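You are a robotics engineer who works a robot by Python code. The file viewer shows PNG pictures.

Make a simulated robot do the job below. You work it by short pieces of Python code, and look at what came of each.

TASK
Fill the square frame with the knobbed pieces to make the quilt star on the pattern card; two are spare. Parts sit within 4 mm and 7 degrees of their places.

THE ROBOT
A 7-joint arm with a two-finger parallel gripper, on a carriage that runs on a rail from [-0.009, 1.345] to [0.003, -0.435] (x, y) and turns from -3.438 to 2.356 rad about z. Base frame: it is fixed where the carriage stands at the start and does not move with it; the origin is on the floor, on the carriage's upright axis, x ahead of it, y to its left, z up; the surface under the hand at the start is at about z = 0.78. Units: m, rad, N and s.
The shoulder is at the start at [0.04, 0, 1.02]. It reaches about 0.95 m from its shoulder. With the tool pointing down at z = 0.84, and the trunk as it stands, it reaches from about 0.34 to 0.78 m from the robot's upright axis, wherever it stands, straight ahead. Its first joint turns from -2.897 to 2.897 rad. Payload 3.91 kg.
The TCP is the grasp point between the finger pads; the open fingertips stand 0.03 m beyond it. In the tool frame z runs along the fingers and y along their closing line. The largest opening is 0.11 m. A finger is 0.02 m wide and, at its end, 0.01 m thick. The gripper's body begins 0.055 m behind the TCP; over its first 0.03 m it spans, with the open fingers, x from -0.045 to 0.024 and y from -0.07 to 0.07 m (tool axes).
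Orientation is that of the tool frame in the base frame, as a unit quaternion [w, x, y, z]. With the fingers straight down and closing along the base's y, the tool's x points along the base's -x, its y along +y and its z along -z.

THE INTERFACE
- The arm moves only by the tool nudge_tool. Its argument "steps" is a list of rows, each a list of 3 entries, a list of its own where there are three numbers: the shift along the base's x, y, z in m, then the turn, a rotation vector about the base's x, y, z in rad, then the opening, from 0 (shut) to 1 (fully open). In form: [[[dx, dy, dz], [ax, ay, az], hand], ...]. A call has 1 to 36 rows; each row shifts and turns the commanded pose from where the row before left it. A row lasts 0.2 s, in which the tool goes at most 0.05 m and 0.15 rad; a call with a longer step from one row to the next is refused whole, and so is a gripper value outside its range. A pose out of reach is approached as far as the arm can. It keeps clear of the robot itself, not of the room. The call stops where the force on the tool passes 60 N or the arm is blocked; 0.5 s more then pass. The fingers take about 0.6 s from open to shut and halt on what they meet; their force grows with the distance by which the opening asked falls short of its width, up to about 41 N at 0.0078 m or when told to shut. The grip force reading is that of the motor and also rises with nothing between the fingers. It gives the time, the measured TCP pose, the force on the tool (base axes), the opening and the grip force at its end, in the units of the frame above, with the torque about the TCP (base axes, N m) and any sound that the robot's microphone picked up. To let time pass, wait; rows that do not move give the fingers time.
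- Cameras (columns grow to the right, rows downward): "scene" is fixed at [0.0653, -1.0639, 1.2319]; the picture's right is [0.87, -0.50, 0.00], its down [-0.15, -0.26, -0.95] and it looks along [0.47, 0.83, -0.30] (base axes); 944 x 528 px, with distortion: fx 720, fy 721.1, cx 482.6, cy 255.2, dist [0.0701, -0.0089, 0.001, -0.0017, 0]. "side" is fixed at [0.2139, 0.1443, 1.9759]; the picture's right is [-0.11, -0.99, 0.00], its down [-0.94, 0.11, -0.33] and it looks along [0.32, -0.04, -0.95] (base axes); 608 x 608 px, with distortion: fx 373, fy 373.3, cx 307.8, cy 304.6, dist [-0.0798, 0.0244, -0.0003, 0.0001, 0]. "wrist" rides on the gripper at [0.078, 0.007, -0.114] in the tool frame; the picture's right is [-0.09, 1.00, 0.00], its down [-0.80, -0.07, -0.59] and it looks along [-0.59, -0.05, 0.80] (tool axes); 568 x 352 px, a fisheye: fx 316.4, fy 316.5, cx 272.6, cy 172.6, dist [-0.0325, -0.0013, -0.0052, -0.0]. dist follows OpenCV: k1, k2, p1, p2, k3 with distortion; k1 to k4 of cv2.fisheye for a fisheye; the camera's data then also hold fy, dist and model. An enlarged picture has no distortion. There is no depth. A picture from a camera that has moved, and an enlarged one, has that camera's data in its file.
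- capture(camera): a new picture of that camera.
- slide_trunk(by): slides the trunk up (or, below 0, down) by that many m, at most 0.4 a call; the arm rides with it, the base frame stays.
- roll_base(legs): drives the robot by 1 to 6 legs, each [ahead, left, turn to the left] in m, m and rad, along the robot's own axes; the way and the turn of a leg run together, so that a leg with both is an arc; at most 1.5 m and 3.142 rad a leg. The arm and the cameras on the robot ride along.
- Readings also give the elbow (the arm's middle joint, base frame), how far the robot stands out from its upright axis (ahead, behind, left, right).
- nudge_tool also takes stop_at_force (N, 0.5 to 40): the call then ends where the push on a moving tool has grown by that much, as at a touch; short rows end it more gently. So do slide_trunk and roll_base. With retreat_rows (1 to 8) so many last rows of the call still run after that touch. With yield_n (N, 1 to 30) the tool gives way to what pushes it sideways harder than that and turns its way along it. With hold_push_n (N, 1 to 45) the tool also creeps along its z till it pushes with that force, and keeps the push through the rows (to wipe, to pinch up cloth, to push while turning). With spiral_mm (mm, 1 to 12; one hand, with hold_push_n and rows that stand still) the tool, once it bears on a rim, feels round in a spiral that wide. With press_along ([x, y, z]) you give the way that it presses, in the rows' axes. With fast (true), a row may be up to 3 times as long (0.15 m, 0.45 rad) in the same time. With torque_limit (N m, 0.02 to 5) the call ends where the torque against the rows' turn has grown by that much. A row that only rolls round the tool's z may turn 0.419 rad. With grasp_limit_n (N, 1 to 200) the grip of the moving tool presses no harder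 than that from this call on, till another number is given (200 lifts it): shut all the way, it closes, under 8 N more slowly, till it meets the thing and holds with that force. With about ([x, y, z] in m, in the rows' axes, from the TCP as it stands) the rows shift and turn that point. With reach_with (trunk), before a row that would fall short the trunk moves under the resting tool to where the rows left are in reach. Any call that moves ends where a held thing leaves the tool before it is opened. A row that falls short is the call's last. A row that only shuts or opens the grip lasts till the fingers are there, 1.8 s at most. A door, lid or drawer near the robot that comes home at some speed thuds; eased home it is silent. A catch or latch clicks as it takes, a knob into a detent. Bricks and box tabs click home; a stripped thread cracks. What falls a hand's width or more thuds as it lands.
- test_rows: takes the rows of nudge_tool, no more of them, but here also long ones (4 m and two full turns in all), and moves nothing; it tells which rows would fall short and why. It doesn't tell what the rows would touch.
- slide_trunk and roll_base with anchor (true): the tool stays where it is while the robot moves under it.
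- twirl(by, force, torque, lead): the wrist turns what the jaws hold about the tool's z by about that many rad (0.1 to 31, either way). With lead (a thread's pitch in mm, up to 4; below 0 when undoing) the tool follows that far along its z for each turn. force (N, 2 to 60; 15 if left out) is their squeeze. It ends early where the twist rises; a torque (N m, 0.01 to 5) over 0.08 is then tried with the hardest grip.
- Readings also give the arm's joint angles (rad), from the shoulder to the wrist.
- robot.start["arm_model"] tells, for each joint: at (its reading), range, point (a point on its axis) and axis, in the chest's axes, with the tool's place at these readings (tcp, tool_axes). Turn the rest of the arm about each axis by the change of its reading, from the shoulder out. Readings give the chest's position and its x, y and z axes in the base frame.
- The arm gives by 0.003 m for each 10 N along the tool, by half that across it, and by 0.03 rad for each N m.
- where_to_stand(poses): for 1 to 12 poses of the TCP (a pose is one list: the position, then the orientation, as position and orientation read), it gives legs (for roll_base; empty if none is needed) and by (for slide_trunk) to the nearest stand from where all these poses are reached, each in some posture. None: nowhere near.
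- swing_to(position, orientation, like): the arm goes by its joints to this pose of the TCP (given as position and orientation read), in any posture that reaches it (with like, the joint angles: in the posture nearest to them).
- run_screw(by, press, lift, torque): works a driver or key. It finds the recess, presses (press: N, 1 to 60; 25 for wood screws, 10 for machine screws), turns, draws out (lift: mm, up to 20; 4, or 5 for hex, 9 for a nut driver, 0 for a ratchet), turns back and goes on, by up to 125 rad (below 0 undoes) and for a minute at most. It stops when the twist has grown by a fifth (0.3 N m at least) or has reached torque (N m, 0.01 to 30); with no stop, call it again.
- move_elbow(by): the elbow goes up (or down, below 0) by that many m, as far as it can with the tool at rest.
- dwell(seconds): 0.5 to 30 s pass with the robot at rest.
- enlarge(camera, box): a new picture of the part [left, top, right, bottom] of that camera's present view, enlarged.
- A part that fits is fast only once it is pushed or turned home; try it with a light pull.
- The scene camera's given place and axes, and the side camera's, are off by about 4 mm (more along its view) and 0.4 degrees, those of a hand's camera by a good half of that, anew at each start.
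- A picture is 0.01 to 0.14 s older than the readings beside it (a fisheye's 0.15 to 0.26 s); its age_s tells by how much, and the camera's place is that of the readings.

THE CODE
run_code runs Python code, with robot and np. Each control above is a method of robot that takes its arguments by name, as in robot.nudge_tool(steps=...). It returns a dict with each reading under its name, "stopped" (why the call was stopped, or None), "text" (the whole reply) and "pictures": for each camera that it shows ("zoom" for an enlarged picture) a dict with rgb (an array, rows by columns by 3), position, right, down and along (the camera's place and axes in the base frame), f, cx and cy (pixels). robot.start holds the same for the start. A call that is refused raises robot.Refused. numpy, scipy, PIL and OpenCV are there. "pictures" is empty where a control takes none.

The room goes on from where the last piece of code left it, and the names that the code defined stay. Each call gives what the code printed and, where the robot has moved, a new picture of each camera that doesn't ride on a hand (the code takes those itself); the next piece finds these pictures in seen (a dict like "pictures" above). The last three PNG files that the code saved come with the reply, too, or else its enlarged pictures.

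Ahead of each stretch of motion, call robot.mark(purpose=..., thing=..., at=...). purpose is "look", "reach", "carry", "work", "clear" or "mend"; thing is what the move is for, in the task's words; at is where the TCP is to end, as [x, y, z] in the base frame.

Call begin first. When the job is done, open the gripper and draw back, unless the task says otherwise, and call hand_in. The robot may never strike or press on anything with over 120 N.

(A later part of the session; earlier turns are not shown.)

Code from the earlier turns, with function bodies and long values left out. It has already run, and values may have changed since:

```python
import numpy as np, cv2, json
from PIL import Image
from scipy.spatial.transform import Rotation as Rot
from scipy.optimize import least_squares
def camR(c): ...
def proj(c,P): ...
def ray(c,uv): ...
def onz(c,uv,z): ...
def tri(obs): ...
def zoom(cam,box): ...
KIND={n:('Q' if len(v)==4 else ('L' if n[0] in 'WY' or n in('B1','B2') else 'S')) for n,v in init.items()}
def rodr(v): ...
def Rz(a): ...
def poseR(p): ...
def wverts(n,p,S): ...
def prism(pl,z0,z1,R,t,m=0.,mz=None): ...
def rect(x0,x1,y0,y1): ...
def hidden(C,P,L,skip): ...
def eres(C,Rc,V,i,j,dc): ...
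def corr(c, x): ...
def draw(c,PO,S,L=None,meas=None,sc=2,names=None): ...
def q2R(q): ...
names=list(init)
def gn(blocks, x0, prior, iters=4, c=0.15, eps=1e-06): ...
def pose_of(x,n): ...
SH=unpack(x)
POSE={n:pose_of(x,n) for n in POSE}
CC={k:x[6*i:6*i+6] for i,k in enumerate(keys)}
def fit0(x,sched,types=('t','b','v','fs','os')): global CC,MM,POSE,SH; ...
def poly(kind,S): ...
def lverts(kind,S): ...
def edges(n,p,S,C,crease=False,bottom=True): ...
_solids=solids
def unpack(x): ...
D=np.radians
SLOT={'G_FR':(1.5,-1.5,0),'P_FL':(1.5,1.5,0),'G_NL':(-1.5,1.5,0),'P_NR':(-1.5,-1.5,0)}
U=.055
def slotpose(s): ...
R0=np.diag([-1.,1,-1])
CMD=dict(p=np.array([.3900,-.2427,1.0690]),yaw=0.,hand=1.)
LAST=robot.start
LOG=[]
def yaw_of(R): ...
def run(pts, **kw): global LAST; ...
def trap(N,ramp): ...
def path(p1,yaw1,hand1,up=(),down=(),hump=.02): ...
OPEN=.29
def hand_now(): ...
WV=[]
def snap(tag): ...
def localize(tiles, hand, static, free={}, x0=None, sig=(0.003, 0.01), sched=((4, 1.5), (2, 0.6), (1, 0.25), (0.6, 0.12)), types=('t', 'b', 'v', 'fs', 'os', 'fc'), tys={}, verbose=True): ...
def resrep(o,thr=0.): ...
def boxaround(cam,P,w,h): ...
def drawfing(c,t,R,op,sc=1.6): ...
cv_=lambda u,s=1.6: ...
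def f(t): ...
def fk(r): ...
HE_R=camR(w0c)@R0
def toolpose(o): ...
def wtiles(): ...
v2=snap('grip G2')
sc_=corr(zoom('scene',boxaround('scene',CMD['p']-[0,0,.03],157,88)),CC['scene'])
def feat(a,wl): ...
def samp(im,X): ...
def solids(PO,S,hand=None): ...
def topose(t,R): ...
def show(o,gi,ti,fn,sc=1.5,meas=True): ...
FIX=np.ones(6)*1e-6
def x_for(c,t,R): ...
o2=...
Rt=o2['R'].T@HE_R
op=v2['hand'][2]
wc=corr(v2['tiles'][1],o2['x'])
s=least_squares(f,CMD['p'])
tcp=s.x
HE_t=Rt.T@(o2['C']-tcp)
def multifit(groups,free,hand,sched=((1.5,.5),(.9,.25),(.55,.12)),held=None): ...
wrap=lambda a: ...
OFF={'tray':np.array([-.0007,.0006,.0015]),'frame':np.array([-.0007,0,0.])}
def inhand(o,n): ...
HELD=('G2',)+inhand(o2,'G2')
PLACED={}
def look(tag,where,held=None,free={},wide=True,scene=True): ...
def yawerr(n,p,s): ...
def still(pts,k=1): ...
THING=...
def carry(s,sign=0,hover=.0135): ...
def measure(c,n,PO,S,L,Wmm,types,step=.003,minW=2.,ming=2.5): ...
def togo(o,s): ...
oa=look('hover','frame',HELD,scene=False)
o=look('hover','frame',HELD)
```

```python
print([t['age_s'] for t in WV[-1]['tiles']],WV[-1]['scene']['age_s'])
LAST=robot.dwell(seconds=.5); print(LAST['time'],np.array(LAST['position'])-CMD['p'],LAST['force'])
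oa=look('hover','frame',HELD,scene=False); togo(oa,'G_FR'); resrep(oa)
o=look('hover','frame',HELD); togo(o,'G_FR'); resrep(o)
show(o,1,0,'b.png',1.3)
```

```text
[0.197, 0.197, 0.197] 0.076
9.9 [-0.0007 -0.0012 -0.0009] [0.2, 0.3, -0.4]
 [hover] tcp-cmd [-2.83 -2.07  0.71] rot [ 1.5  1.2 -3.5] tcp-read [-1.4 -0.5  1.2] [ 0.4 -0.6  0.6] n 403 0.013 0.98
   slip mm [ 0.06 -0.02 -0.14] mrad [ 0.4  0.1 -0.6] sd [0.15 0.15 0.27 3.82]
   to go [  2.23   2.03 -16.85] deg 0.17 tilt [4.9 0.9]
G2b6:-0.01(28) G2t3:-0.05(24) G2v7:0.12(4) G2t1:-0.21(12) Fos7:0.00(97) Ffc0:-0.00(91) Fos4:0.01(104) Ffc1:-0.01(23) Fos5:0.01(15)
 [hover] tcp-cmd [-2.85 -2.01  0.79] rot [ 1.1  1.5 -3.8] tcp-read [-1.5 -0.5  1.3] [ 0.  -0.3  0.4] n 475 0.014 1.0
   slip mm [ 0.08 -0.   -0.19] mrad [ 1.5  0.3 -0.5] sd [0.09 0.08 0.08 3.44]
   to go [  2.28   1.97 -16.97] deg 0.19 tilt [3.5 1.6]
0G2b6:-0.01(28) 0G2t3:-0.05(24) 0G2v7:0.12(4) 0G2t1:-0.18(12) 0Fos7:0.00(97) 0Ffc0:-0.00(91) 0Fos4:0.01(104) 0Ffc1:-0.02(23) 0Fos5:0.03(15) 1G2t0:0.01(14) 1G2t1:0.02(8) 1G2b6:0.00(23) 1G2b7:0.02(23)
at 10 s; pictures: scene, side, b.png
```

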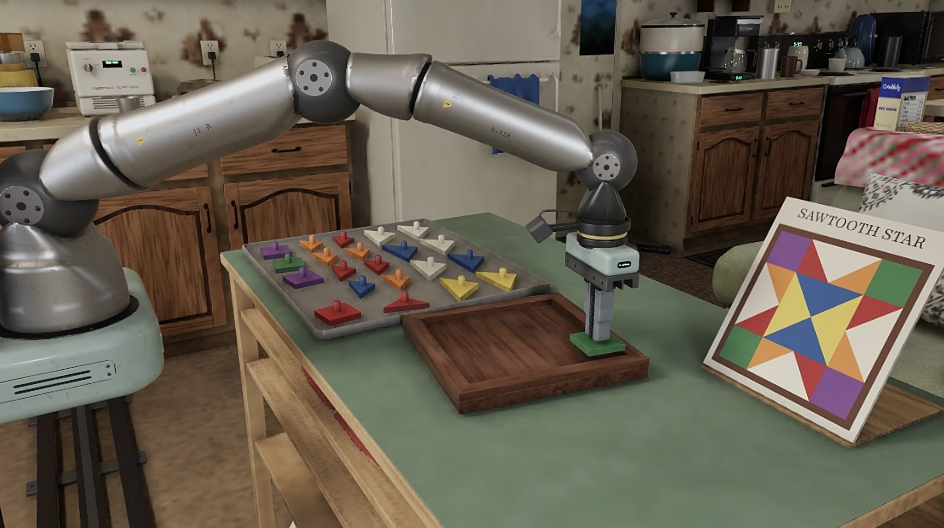

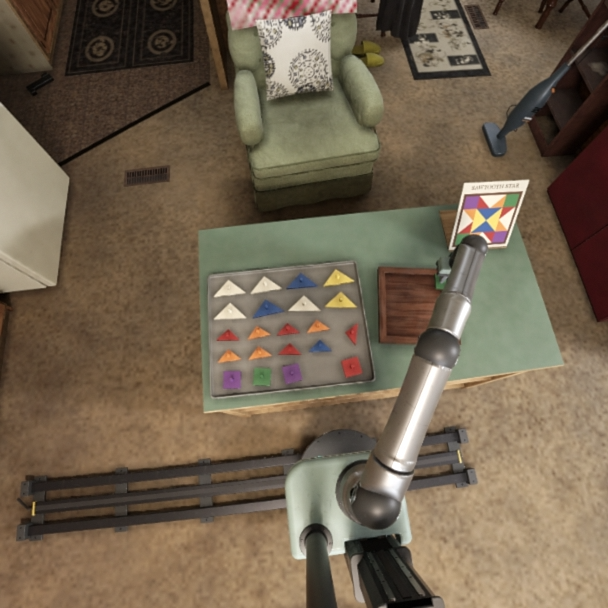

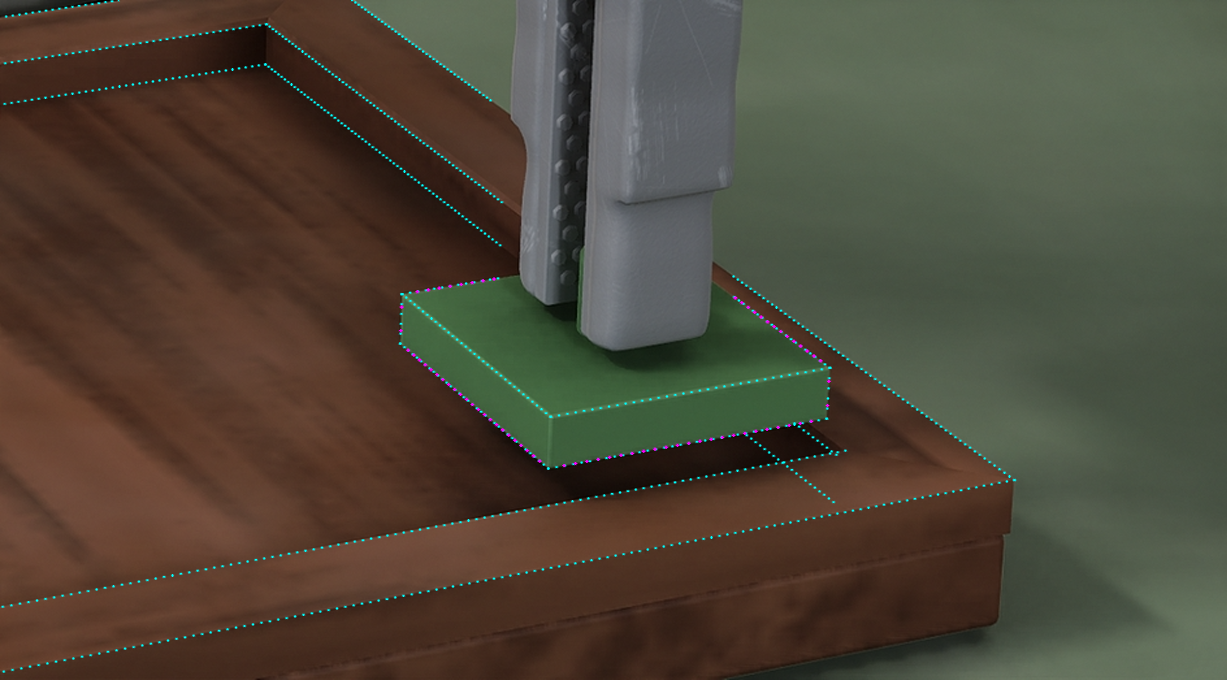

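```python
def lower(o,s,bias=(0,0,0),k=2):
    n=HELD[0]; p=o['PO'][n]; d=slotpose(s)[:3]-p[:3]+bias; e=yawerr(n,p,s); p0=CMD['p'].copy(); y=CMD['yaw']+e
    a=min(0,d[2]+.0122); lat=np.r_[d[:2],0]
    pts=[(p0+lat+[0,0,z],y,0.) for z in (a*.7,a-.001,a-.0055,d[2]+.002,d[2])]
    r=run(still(pts,k),stop_at_force=4)
    o=look('down '+s,'frame',(n,)+inhand(o,n)); togo(o,s); return r,o
OFF['frame']=np.array([-.0025,-.0017,.0008])
r,o3=lower(o,'G_FR'); print(r['text']); resrep(o3,.08)
show(o3,0,1,'a.png',meas=False)
```

```text
t=11.4 rows=7 read-cmd mm [-1.6 -0.4  6.7] rot mrad [0.2 2.  2.4] F [0.4, -0.2, 0.9] open 0.0114 19.2 stopped: stopped in row 5: the force on the tool changed by as much as was asked; the commanded pose now lies on the row's line, as far along as the tool got
 [down G_FR] tcp-cmd [-1.91 -1.02  8.68] rot [ 1.3 -0.1  2.2] tcp-read [-0.7 -0.4  1.4] [ 1.6 -1.5  0.3] n 417 0.014 0.93
   slip mm [-0.51  0.06  0.06] mrad [ 0.4 -1.   4.5] sd [0.13 0.13 0.25 3.89]
   to go [-1.51 -0.98 -7.84] deg -0.09 tilt [ 3.1 -0.9]
time: 11.4
position: [0.6406, -0.366, 0.8501]
orientation: [-0.001, 0.074, 0.997, 0.0]
force: [0.4, -0.2, 0.9]
ft_torque: [0.01, 0.01, -0.01]
opening: 0.0114
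gripper_force: 19.2
joint angles: [0.461, 1.115, -0.215, 0.85, 0.206, 1.194, -0.485]
elbow: [0.3591, -0.1673, 1.1573]
joints allow a turn about the tool's z of: [3.665, -2.793]
trunk travel left (down, up): [-0.465, 0.125]
robot x, y, heading: [-0.0005, -0.0015, 0.003]
stands out: [0.696, 0.209, 1.556, 0.646]
chest position: [-0.0, 0.0001, 1.0205]
chest axes: [[1.0, 0.0, 0.0], [0.0, 1.0, 0.0], [0.0, 0.0, 1.0]]
stopped in row 5: the force on the tool changed by as much as was asked; the commanded pose now lies on the row's line, as far along as the tool got
0G2v7:0.09(4) 1G2t1:0.67(4) 1G2b6:-0.74(23)
at 11 s; pictures: scene, side, a.png
```

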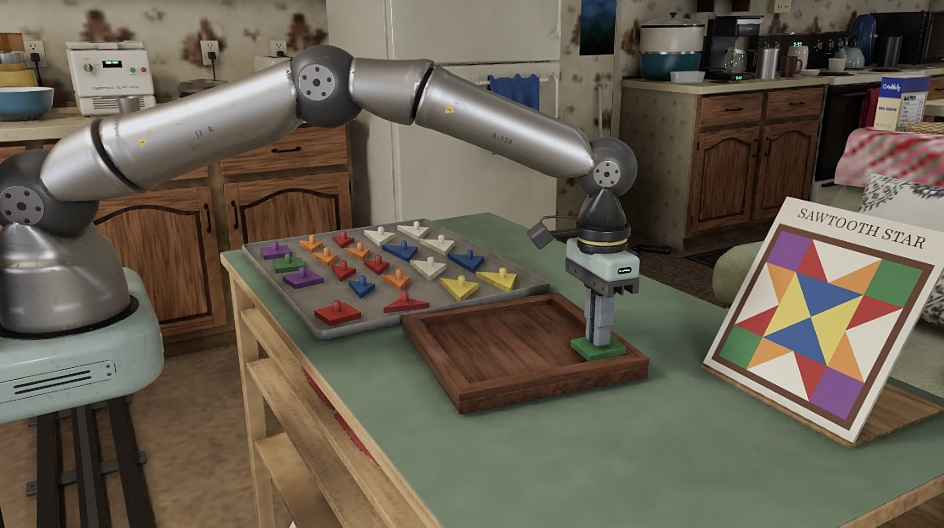

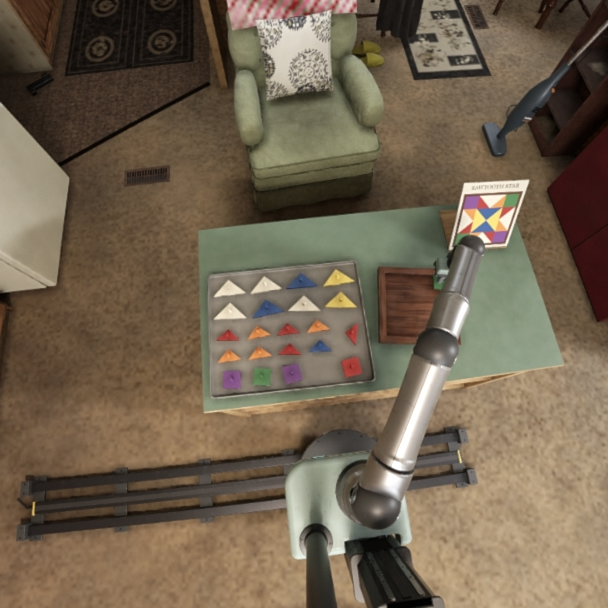

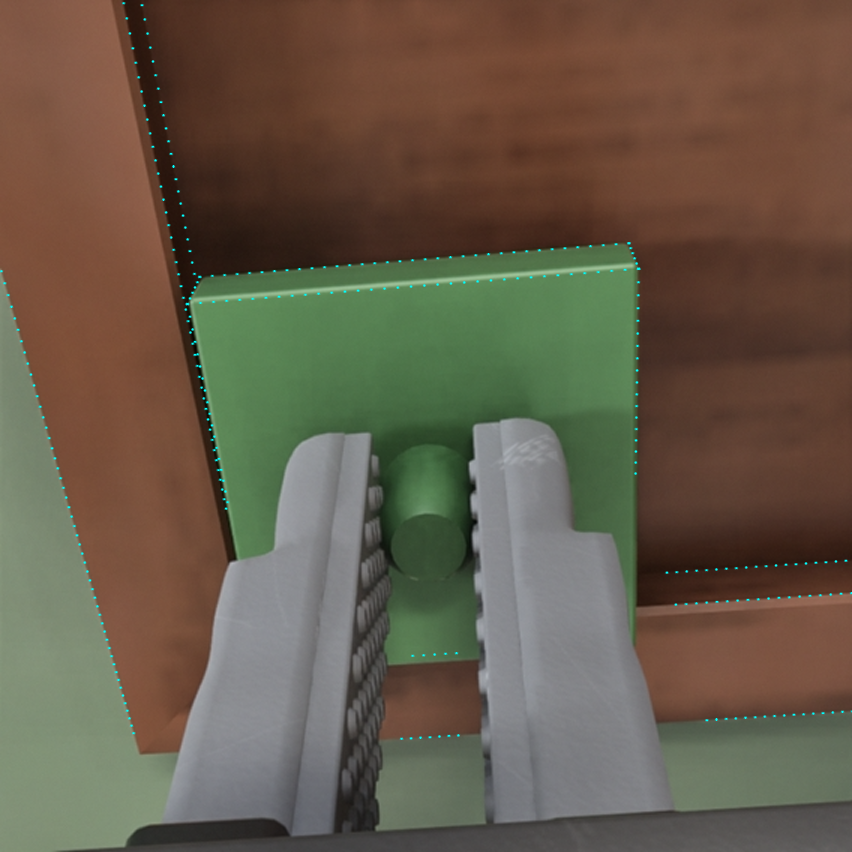

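```python
v=WV[-1]; t,R=o3['t'],o3['Rt']; tiles=[corr(c,x_for(c,t,R)) for c in v['tiles']]
for a0 in (0,-.05,-.1):
    Rp=rodr(R[:,1]*a0)@R@HELD[2]; p0_=topose(t+R@(HELD[1]+[a0*.009,0,0]),Rp)
    o4=multifit([dict(tiles=tiles,x=np.zeros(6),sig=[.001]*3+[.002]*3,objs=['F','G2'],wrist=True),dict(tiles=[corr(v['scene'],CC['scene'])],x=np.zeros(6),sig=FIX,objs=['G2'])],{'G2':(p0_,np.array([.002,.001,.001,.03,.1,.1]))},(t,R,.0114),((3,1.5),(2.5,1),(1.5,.5),(.9,.25),(.55,.12)),'G2')
    togo(o4,'G_FR'); print(o4['n'],o4['med'],o4['inl'],inhand(o4,'G2')[0]*1000); resrep(o4,.08)
show(o4,0,1,'a.png',1.3); show(o4,1,0,'b.png',1.3)
for c_,r_ in LOG:
    t_,R_=fk(r_); print(r_['time'],r_['joint angles'],'fk-cmd',np.round((t_-c_['p'])*1000,1),np.round(Rot.from_matrix(R_@(Rz(c_['yaw'])@R0).T).as_rotvec()*1000,1),r_['chest position'])
```

```text
to go [-1.35 -0.89 -8.06] deg -0.04 tilt [-11.8 -66.7]
445 0.016 1.0 [-0.3139 -0.036  33.1235]
0G2v7:0.11(4) 0G2t1:-0.14(12)
   to go [-1.35 -0.89 -8.06] deg -0.04 tilt [-11.7 -66.8]
445 0.015 1.0 [-0.3161 -0.0368 33.1275]
0G2v7:0.11(4) 0G2t1:-0.14(12)
   to go [-1.35 -0.89 -8.06] deg -0.04 tilt [-11.7 -66.8]
445 0.015 1.0 [-0.3181 -0.0382 33.1307]
0G2v7:0.10(4) 0G2t1:-0.14(12)
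3.0 [-0.349, 0.349, -0.19, 2.327, 0.134, 0.476, 0.367] fk-cmd [-0.1  1.   0.2] [-3.4  0.3  3.2] [0.0001, 0.0001, 1.0209]
4.0 [-0.321, 0.422, -0.162, 2.33, 0.166, 0.398, 0.337] fk-cmd [0.5 1.7 1.5] [-1.7 -1.8  2.2] [-0.0001, 0.0001, 1.0209]
5.5 [-0.319, 0.422, -0.162, 2.332, 0.166, 0.398, 0.337] fk-cmd [-0.3  0.8  1.1] [-2.   0.2  0.1] [-0.0, 0.0001, 1.0209]
9.4 [0.466, 1.101, -0.218, 0.853, 0.208, 1.206, -0.483] fk-cmd [-1.6 -2.  -0.1] [ 0.9  0.9 -4.7] [-0.0, 0.0001, 1.0205]
11.4 [0.461, 1.115, -0.215, 0.85, 0.206, 1.194, -0.485] fk-cmd [-0.8 -0.8  7.9] [-0.6  1.2  1.8] [-0.0, 0.0001, 1.0205]
at 11 s; pictures: a.png, b.png
```

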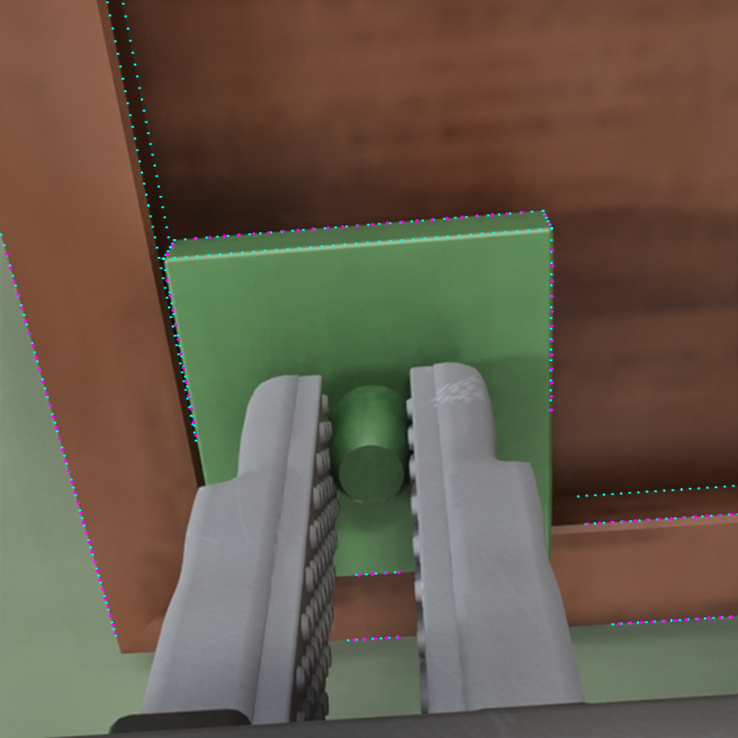

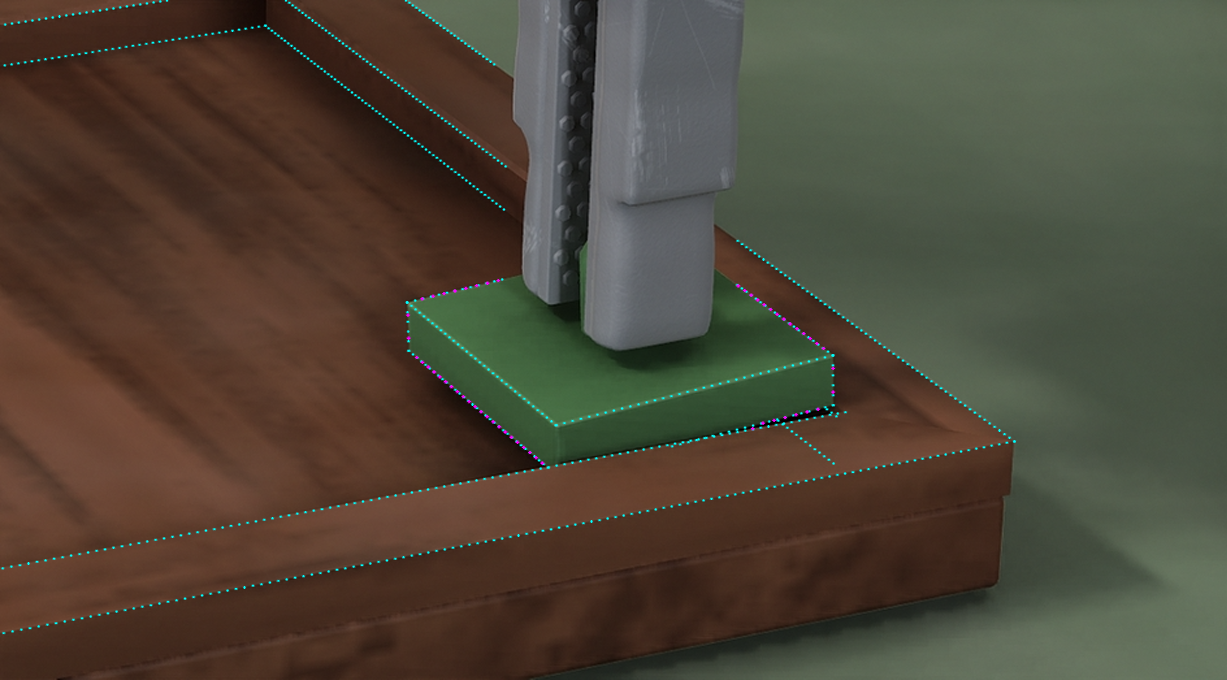

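```python
BIAS={k:(np.sign(v[0])*.4,np.sign(v[1])*.4) for k,v in SLOT.items() if k[0] in 'GP'}
for s_,a in (('F',0),('L',90),('N',180),('R',-90)):
    for nm,b_ in (('W',(.4,0)),('R',(1.15,.5)),('O',(1.15,-.5)),('B' if s_ in 'FN' else 'Y',(.7,0))): BIAS[nm+'_'+s_]=tuple((Rz(D(a))@[*b_,0])[:2])
def slotpose(s,nominal=False):
    F=POSE['F']; X,Y,t=SLOT[s]; b=np.zeros(2) if nominal else np.array(BIAS[s])/1000
    return np.r_[F[:3]+Rz(F[3])@[X*U+b[0],Y*U+b[1],-SH['fd']+SH['h']],F[3]+D(t),0,0]
CMD['p']=CMD['p']+[0,0,.0079]; p0=CMD['p'].copy(); y=CMD['yaw']; RF=Rz(POSE['F'][3])
robot.mark(purpose='mend',thing='green square piece',at=[float(a) for a in p0+RF@[-.001,-.0007,-.0075]])
pts=[(p0+RF@np.array(a)/1000,y,0.) for a in [(-1,0,.4),(-2.2,0,.3),(-2.2,0,-2),(-1.6,-.3,-5),(-1.2,-.6,-6.8),(-1,-.7,-7.7)]]
r=run(still(pts,3),stop_at_force=9)
def look(tag,where,held=None,free={},wide=True,scene=True,loose=False):
    v=snap(tag); tf,Rf=fk(LAST); t0=(np.array(LAST['position'])+tf)/2; t=t0+OFFR[where]; R=Rot.from_matrix([Rf,Rf,v['hand'][1]]).mean().as_matrix()
    tiles=[corr(c,x_for(c,t,R)) for c in v['tiles']]; hand=(t,R,LAST['opening']); fr=dict(free)
    if held: fr[held[0]]=(topose(t+R@held[1],R@held[2]),np.array([.001,.001,.0005,.03,.04,.04] if loose else [.0007,.0007,.0002,.03,.004,.004]))
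    gs=[dict(tiles=tiles,x=np.zeros(6),sig=[.0012]*3+[.002]*3,objs=list(POSE),wrist=True)]
    if fr and scene:
        v['scene']=zoom('scene',boxaround('scene',t-[0,0,.035],157,88)); gs.append(dict(tiles=[corr(v['scene'],CC['scene'])],x=np.zeros(6),sig=FIX,objs=list(fr),w=1.3))
    o=multifit(gs,fr,hand,(((2.5,1.),) if wide else ())+((1.5,.5),(.9,.25),(.55,.12)),held[0] if held else None); v['loc']=o
    t2,R2=toolpose(o); o['t'],o['Rt']=t2,R2; v['read']=LAST
    print(f' [{tag}] tcp-cmd',np.round((t2-CMD['p'])*1000,2),'rot',np.round(Rot.from_matrix(R2@(Rz(CMD['yaw'])@R0).T).as_rotvec()*1000,1),'tcp-read',np.round((t2-t0)*1000,1),np.round(o['x'][3:]*1000,1),'n',o['n'],o['med'],o['inl'],'q',LAST['joint angles'])
    if held:
        a,b=inhand(o,held[0]); print('   slip mm',np.round((a-held[1])*1000,2),'mrad',np.round(Rot.from_matrix(b@held[2].T).as_rotvec()*1000,1),'sd',np.round(o['hsd'][:4]*1000,2))
    return o
OFFR={'tray':np.array([-.0004,0,.0009]),'frame':np.array([-.001,-.0005,.0013])}
o5=look('down G_FR','frame',('G2',)+inhand(o4,'G2'),loose=True); togo(o5,'G_FR'); resrep(o5,.08)
show(o5,0,1,'a.png',1.3,False); show(o5,1,0,'b.png',1.,False)
```

```text
t=13.3 rows=9 read-cmd mm [-0.6  0.2  0.3] rot mrad [0.2 2.  2.4] F [0.4, 0.6, 2.2] open 0.0114 18.9 stopped: None
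 [down G_FR] tcp-cmd [-1.65 -0.69  2.32] rot [1.7 1.6 1.7] tcp-read [-0.8 -0.5  1.4] [ 1.1 -0.9 -0.2] n 420 0.013 1.0 q [0.463, 1.121, -0.213, 0.855, 0.206, 1.185, -0.487]
   slip mm [ 0.05  0.03 -0.09] mrad [2.2 3.1 1.5] sd [0.1  0.11 0.13 4.32]
   to go [-0.03 -1.26 -2.09] deg 0.1 tilt [-13.6 -61.4]
0G2v7:0.14(4) 0G2t1:-0.12(12)
at 13 s; pictures: scene, side, a.png, b.png
```

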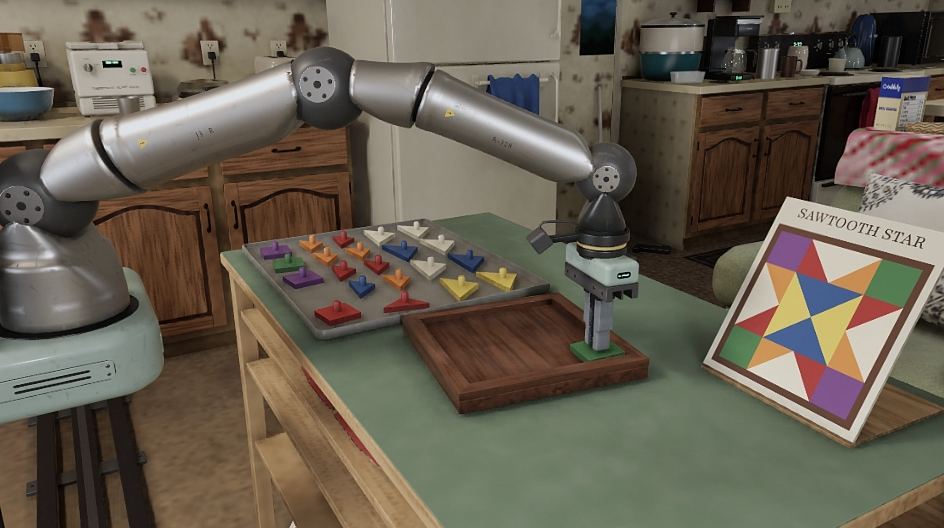

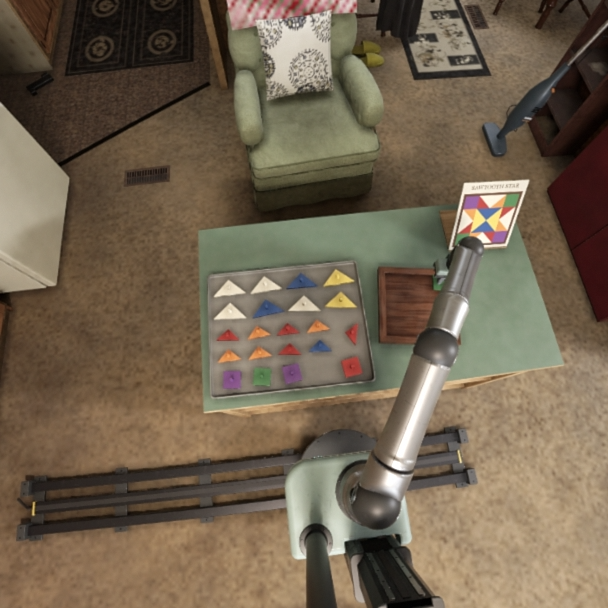

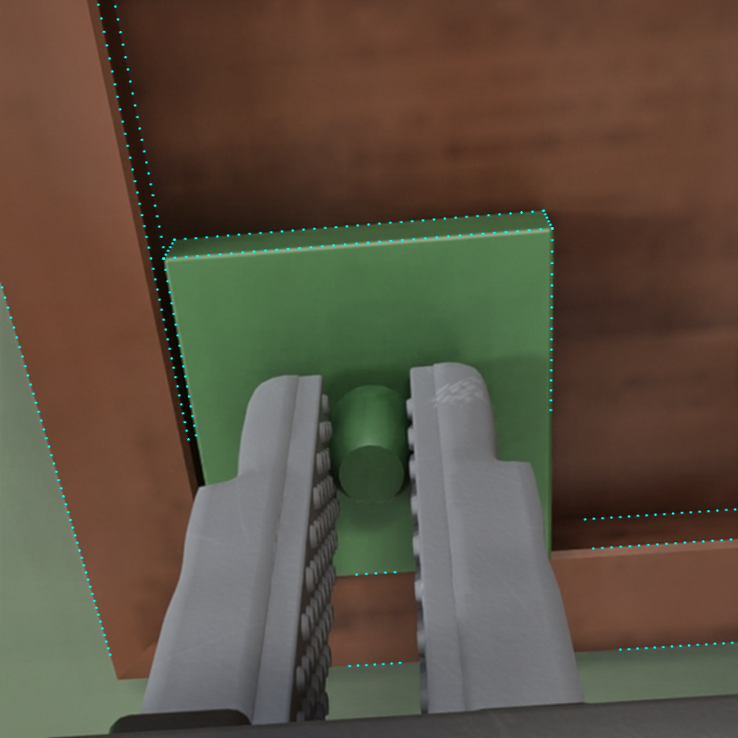

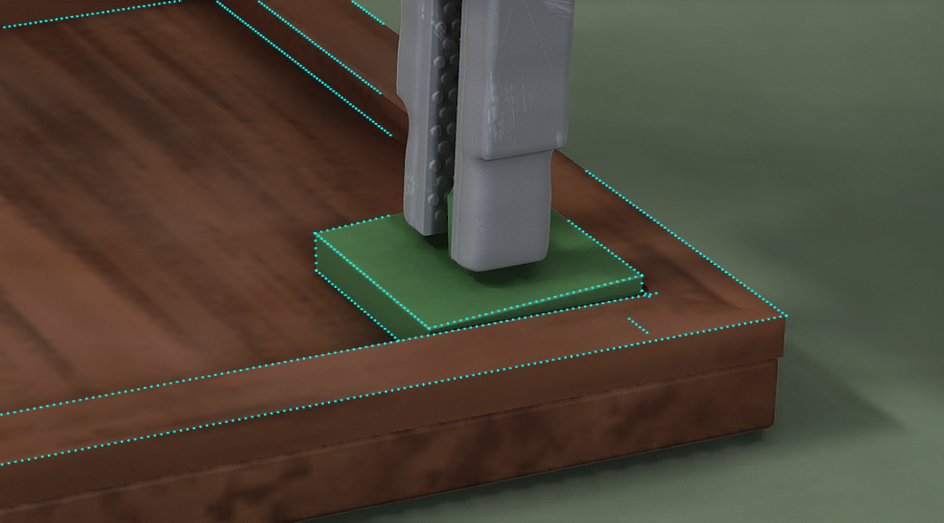

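```python
p0=CMD['p'].copy(); y=CMD['yaw']
r=run([(p0+RF@np.array(a)/1000,y,0.) for a in [(-.2,-.7,0),(-.3,-1.3,-.3)]],stop_at_force=9)
def rel(n,p,s):
    q=slotpose(s,True); return np.round(np.r_[Rz(POSE['F'][3]).T@(p[:3]-q[:3])*1000,-np.degrees(yawerr(n,p,s)),p[4:]*1000],2)
def release(s,p):
    global HELD
    n=HELD[0]; robot.mark(purpose='clear',thing=THING[n[0]],at=[float(a) for a in CMD['p']])
    run([(CMD['p'],CMD['yaw'],OPEN)]); HELD=None
    p=p.copy(); p[2]=slotpose(s)[2]; p[4:]=0; PLACED[n]=s; POSE[n]=p
    o=look('let go '+s,'frame',None,{n:(p,np.array([.002,.002,.001,.03,.02,.02]))}); q=o['PO'][n]
    print('   PLACED',n,s,'off nominal XYZ mm, deg, tilt mrad',rel(n,q,s)); POSE[n]=np.r_[q[:2],p[2],q[3],0,0]; return o
p=slotpose('G_FR'); p[3]=o5['PO']['G2'][3]
o6=release('G_FR',p); resrep(o6,.08)
show(o6,0,1,'a.png',1.3,False); show(o6,1,0,'b.png',1.,False)
```

```text
t=14.2 rows=2 read-cmd mm [ 0.1 -0.1  1.1] rot mrad [0.2 2.  2.4] F [0.3, 1.3, 3.0] open 0.0114 19.2 stopped: None
t=14.8 rows=1 read-cmd mm [-1.6 -0.3 -0.6] rot mrad [0.2 2.  0.4] F [0.9, 0.2, -0.2] open 0.0323 0.1 stopped: None
 [let go G_FR] tcp-cmd [-2.81 -2.09  0.48] rot [1.7 2.8 0.5] tcp-read [-1.1 -1.2  0.5] [1.2 0.2 0.2] n 330 0.017 1.0 q [0.466, 1.122, -0.213, 0.857, 0.206, 1.182, -0.489]
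   PLACED G2 G_FR off nominal XYZ mm, deg, tilt mrad [-0.45 -0.67  0.44 -0.52 -1.89 -0.83]
0G2t1:-0.11(6)
at 15 s; pictures: scene, side, a.png, b.png
```

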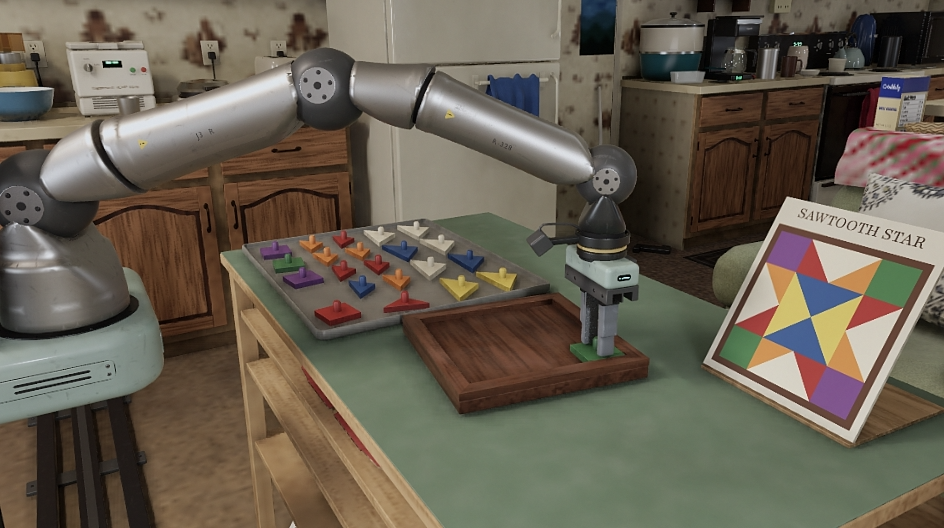

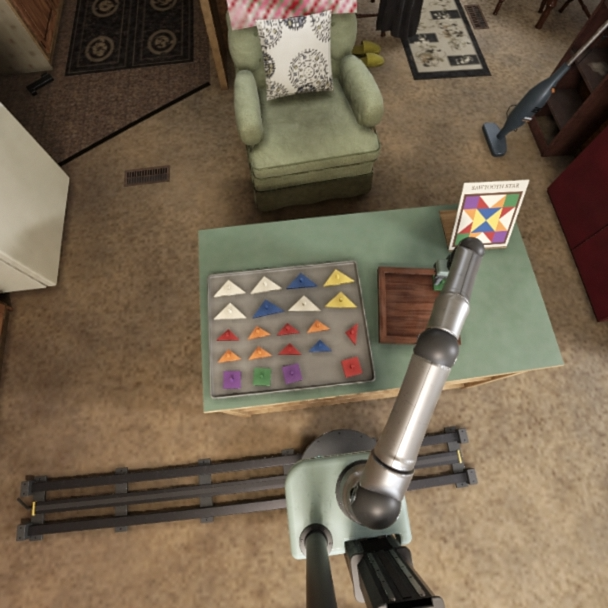

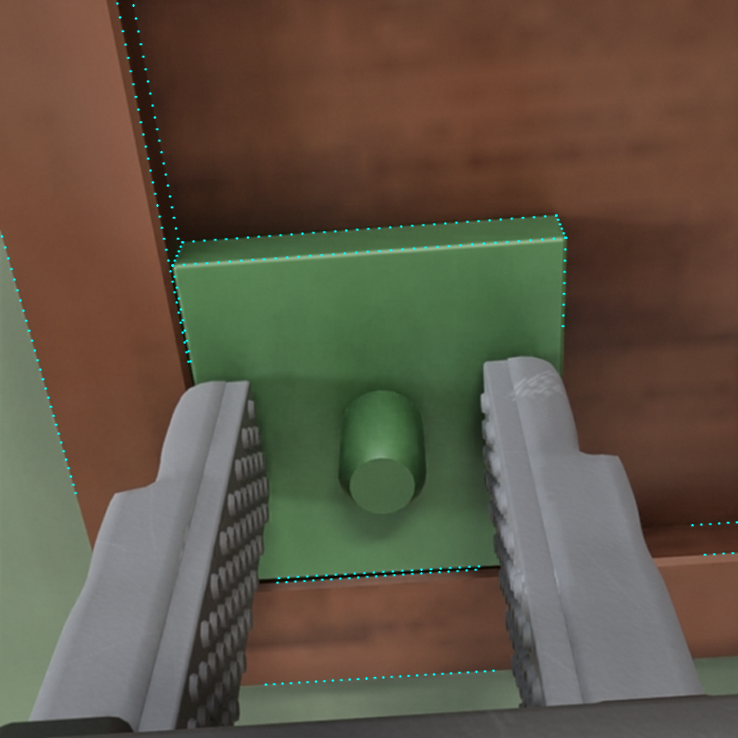

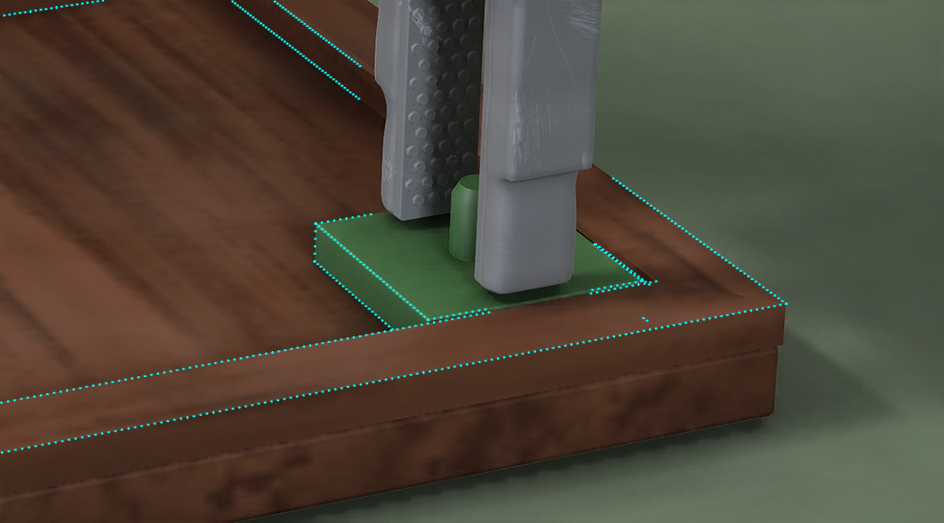

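```python
SH['fd']=.00955; POSE['G2'][2]=slotpose('G_FR')[2]
def sep(A,B):
    # A: (m,k,2) candidates, B: (l,2)
    def nrm(P): e=np.roll(P,-1,0)-P; n=np.c_[e[:,1],-e[:,0]]; return n/np.linalg.norm(n,axis=1)[:,None]
    nb=nrm(B); s1=((A@nb.T).min(1)-(B*nb).sum(1)).max(1)
    na=nrm(A[0]); s2=((B@na.T).min(0)-(A*na).sum(2)).max(1)
    return np.maximum(s1,s2)
def clearance(n,p,d=np.zeros((1,2)),each=False):
    k=len(poly(KIND[n],SH)); A=wverts(n,p,SH)[k:2*k,:2][None]+d[:,None,:]; F=POSE['F']
    c={'F':SH['fi']-abs((A-F[:2])@Rz(F[3])[:2,:2]).max((1,2))}
    for m in PLACED:
        if m!=n: c[m]=sep(A,wverts(m,POSE[m],SH)[:len(poly(KIND[m],SH)),:2])
    return {k:round(float(v[0]*1000),2) for k,v in c.items() if v[0]<.005} if each else np.min(list(c.values()),0)
gx=np.arange(-60,61)*1e-4; GRID=np.array(np.meshgrid(gx,gx)).reshape(2,-1).T
def entry(n,s,cap=.003):
    c=np.minimum(clearance(n,slotpose(s),GRID),cap); k=np.argmax(c-.05*np.linalg.norm(GRID,axis=1)); return np.r_[GRID[k],0],c[k]
def grasp(n,yaw,pre=True):
    global HELD
    tgt=POSE[n][:3]+[0,0,.0335]-OFF['tray']
    robot.mark(purpose='reach',thing=THING[n[0]],at=[float(a) for a in tgt])
    pts=path(tgt,yaw,OPEN,up=(.01,.022) if pre else (),down=(.022,.014,.006),hump=.025 if pre else 0.)
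    r=run(pts)
    assert r['stopped'] is None and np.abs(np.array(r['position'])-tgt).max()<.004 and abs(r['force'][2])<3, r['text']
    r=run([(CMD['p'],yaw,0.)]); assert .009<r['opening']<.013
    tf=(np.array(r['position'])+fk(r)[0])/2+OFFR['tray']; ay=Rz(yaw)[:,1]; p=POSE[n].copy(); p[:3]+=ay*(ay@(tf-p[:3]))
    o=look('grip '+n,'tray',None,{n:(p,np.array([.002,.002,.0002,.1,.003,.003]))})
    HELD=(n,)+inhand(o,n); print('   moved',np.round((o['PO'][n]-POSE[n])*1000,1),'in tool',np.round(HELD[1]*1000,2)); return o
def togo(o,s,off=np.zeros(3)):
    n=HELD[0]; p=o['PO'][n]; print('   to go',np.round((slotpose(s)[:3]+off-p[:3])*1000,2),'deg',round(np.degrees(yawerr(n,p,s)),2),'tilt',np.round(p[4:]*1000,1),'gaps',clearance(n,p,each=True))
def carry(s,sign=0,hover=.0135):
    n=HELD[0]; Rc=Rz(CMD['yaw'])@R0; p=topose(CMD['p']+Rc@HELD[1],Rc@HELD[2]); e=yawerr(n,p,s)
    if sign and np.sign(e)!=sign: e+=sign*2*np.pi
    y=CMD['yaw']+e; fin=slotpose(s)[:3]-Rz(y)@R0@HELD[1]-OFF['frame']; en,c=entry(n,s); print('   entry',en*1000,'clear',round(c*1000,2),'yaw',round(np.degrees(y),1))
    robot.mark(purpose='carry',thing=THING[n[0]],at=[float(a) for a in fin])
    r=run(still(path(fin+en+[0,0,hover],y,0.,up=(.012,.026),down=(.016,.009,.003),hump=.03),3)); assert r['stopped'] is None
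    o=look('hover '+s,'frame',HELD); togo(o,s,en); return o
og=grasp('P2',D(7.9)); resrep(og,.12)
o=carry('P_FL'); resrep(o,.12)
show(o,0,1,'a.png',1.2,False)
```

```text
t=19.3 rows=20 read-cmd mm [-2.3 -1.   1.5] rot mrad [ 0.1 -2.  -1.8] F [-0.3, 0.6, -0.5] open 0.0323 0.0 stopped: None
t=20.5 rows=1 read-cmd mm [-2.3 -0.9  1.3] rot mrad [ 0.1 -2.  -1.8] F [-0.3, 0.0, -0.5] open 0.0112 16.7 stopped: None
 [grip P2] tcp-cmd [-3.1  -0.39  2.63] rot [ 0.9 -1.4 -1.8] tcp-read [-1.1  0.1  0.8] [ 0.2  1.3 -0.3] n 432 0.025 1.0 q [-0.476, 0.457, -0.038, 2.239, 0.038, 0.443, 0.271]
   moved [ 0.2 -0.7 -0.1  0.4  1.4  0.4] in tool [-2.54 -0.06 34.76]
0P2v7:0.16(4) 0P2t1:-0.17(11)
   entry [-2.7 -1.9  0. ] clear 3.0 yaw -9.1
t=24.6 rows=20 read-cmd mm [-1.6 -0.3 -0.3] rot mrad [-1.7  4.1  4.7] F [1.4, -0.6, 0.8] open 0.0112 19.1 stopped: None
 [hover P_FL] tcp-cmd [-2.68  0.03  1.11] rot [-0.5  3.1  3.2] tcp-read [-1.   0.3  0.8] [ 0.8 -0.1  0.2] n 663 0.035 0.98 q [0.215, 0.935, -0.188, 1.187, 0.173, 1.037, -0.26]
   slip mm [ 0.1   0.01 -0.2 ] mrad [ 1.3 -0.5  0.6] sd [0.07 0.08 0.07 3.35]
   to go [  0.38  -1.74 -14.01] deg -0.15 tilt [-0.9  4.3] gaps {'F': 1.3}
0P2t1:-0.18(11) 0G2b5:-0.20(23)
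at 25 s; pictures: scene, side, a.png
```

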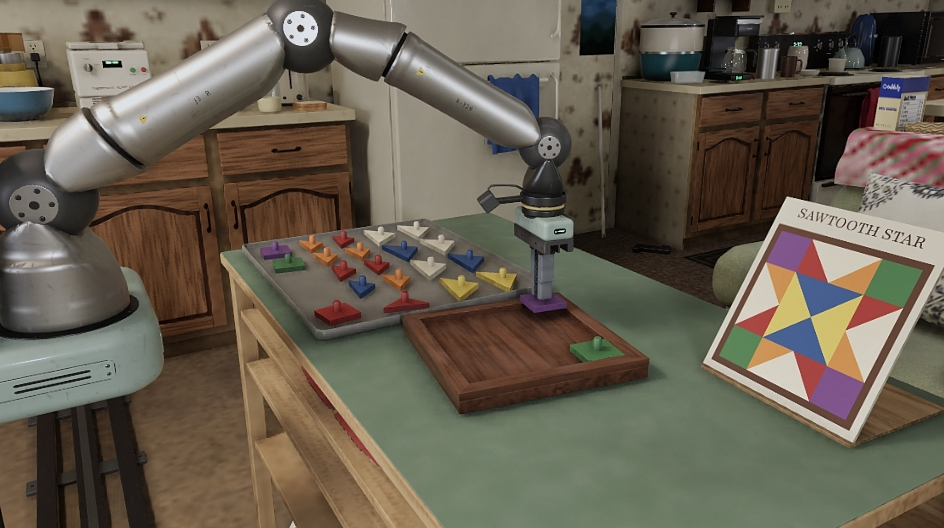

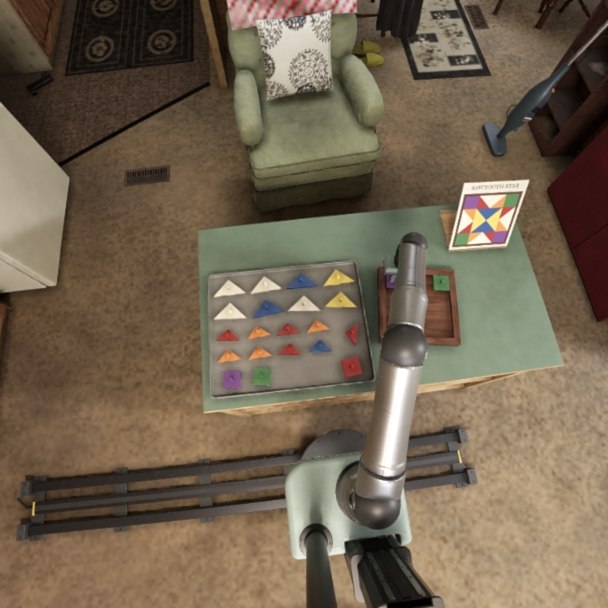

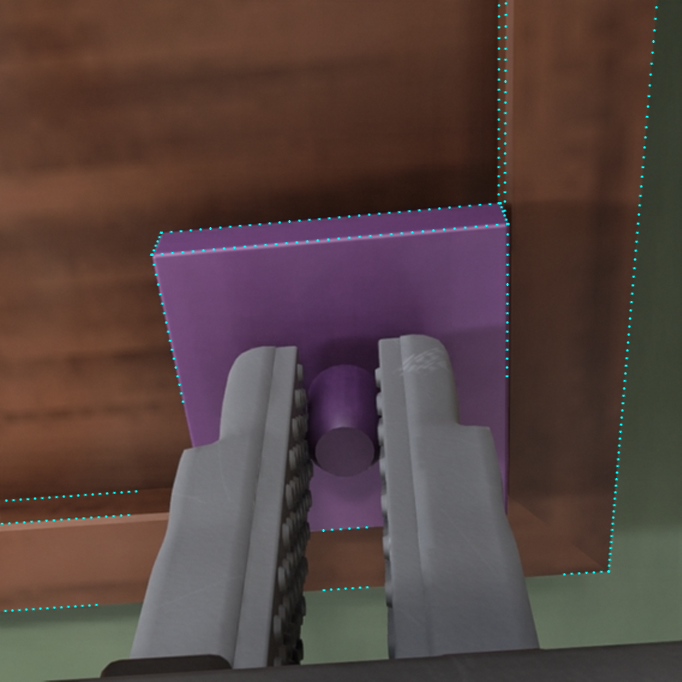

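```python
def lower(o,s,above=.0008,frac=1.):
    n=HELD[0]; p=o['PO'][n]; en,c=entry(n,s); d=slotpose(s)[:3]-p[:3]; e=yawerr(n,p,s); p0=CMD['p'].copy(); y0=CMD['yaw']; lat=np.r_[d[:2],0]; h=-d[2]
    rows=[((lat+en)*.6,max(.0122,h-.0008),.6),(lat+en,.0115,1),(lat+en,.0085,1),(lat+en,.005,1),(lat+en*(1-.6*frac),.0022,1),(lat+en*(1-frac),above,1)]
    r=run(still([(p0+a+[0,0,z-h],y0+e*k,0.) for a,z,k in rows],3),stop_at_force=4)
    o=look('down '+s,'frame',(n,)+inhand(o,n),loose=r['stopped'] is not None); togo(o,s); return r,o
r,o3=lower(o,'P_FL',frac=.8); resrep(o3,.12)
```

```text
t=26.6 rows=9 read-cmd mm [-0.8  1.2 -0. ] rot mrad [-1.7  4.1 -2.6] F [0.2, -1.1, 0.1] open 0.0112 19.2 stopped: None
 [down P_FL] tcp-cmd [-1.94  0.04  0.66] rot [-0.6  2.9 -2.8] tcp-read [-1.1 -0.6  0.5] [0.4 0.  0.7] n 607 0.033 0.94 q [0.215, 0.963, -0.187, 1.173, 0.178, 1.023, -0.251]
   slip mm [-0.04 -0.02  0.02] mrad [ 0.2 -1.2  1.1] sd [0.07 0.08 0.07 3.4 ]
   to go [-0.24  0.42 -0.33] deg 0.41 tilt [-1.3  3. ] gaps {'F': 0.24}
0P2t1:-0.27(11) 0G2b5:-0.25(23)
at 27 s; pictures: scene, side, 123_zoom.png, 124_zoom.png, 126_zoom.png
```

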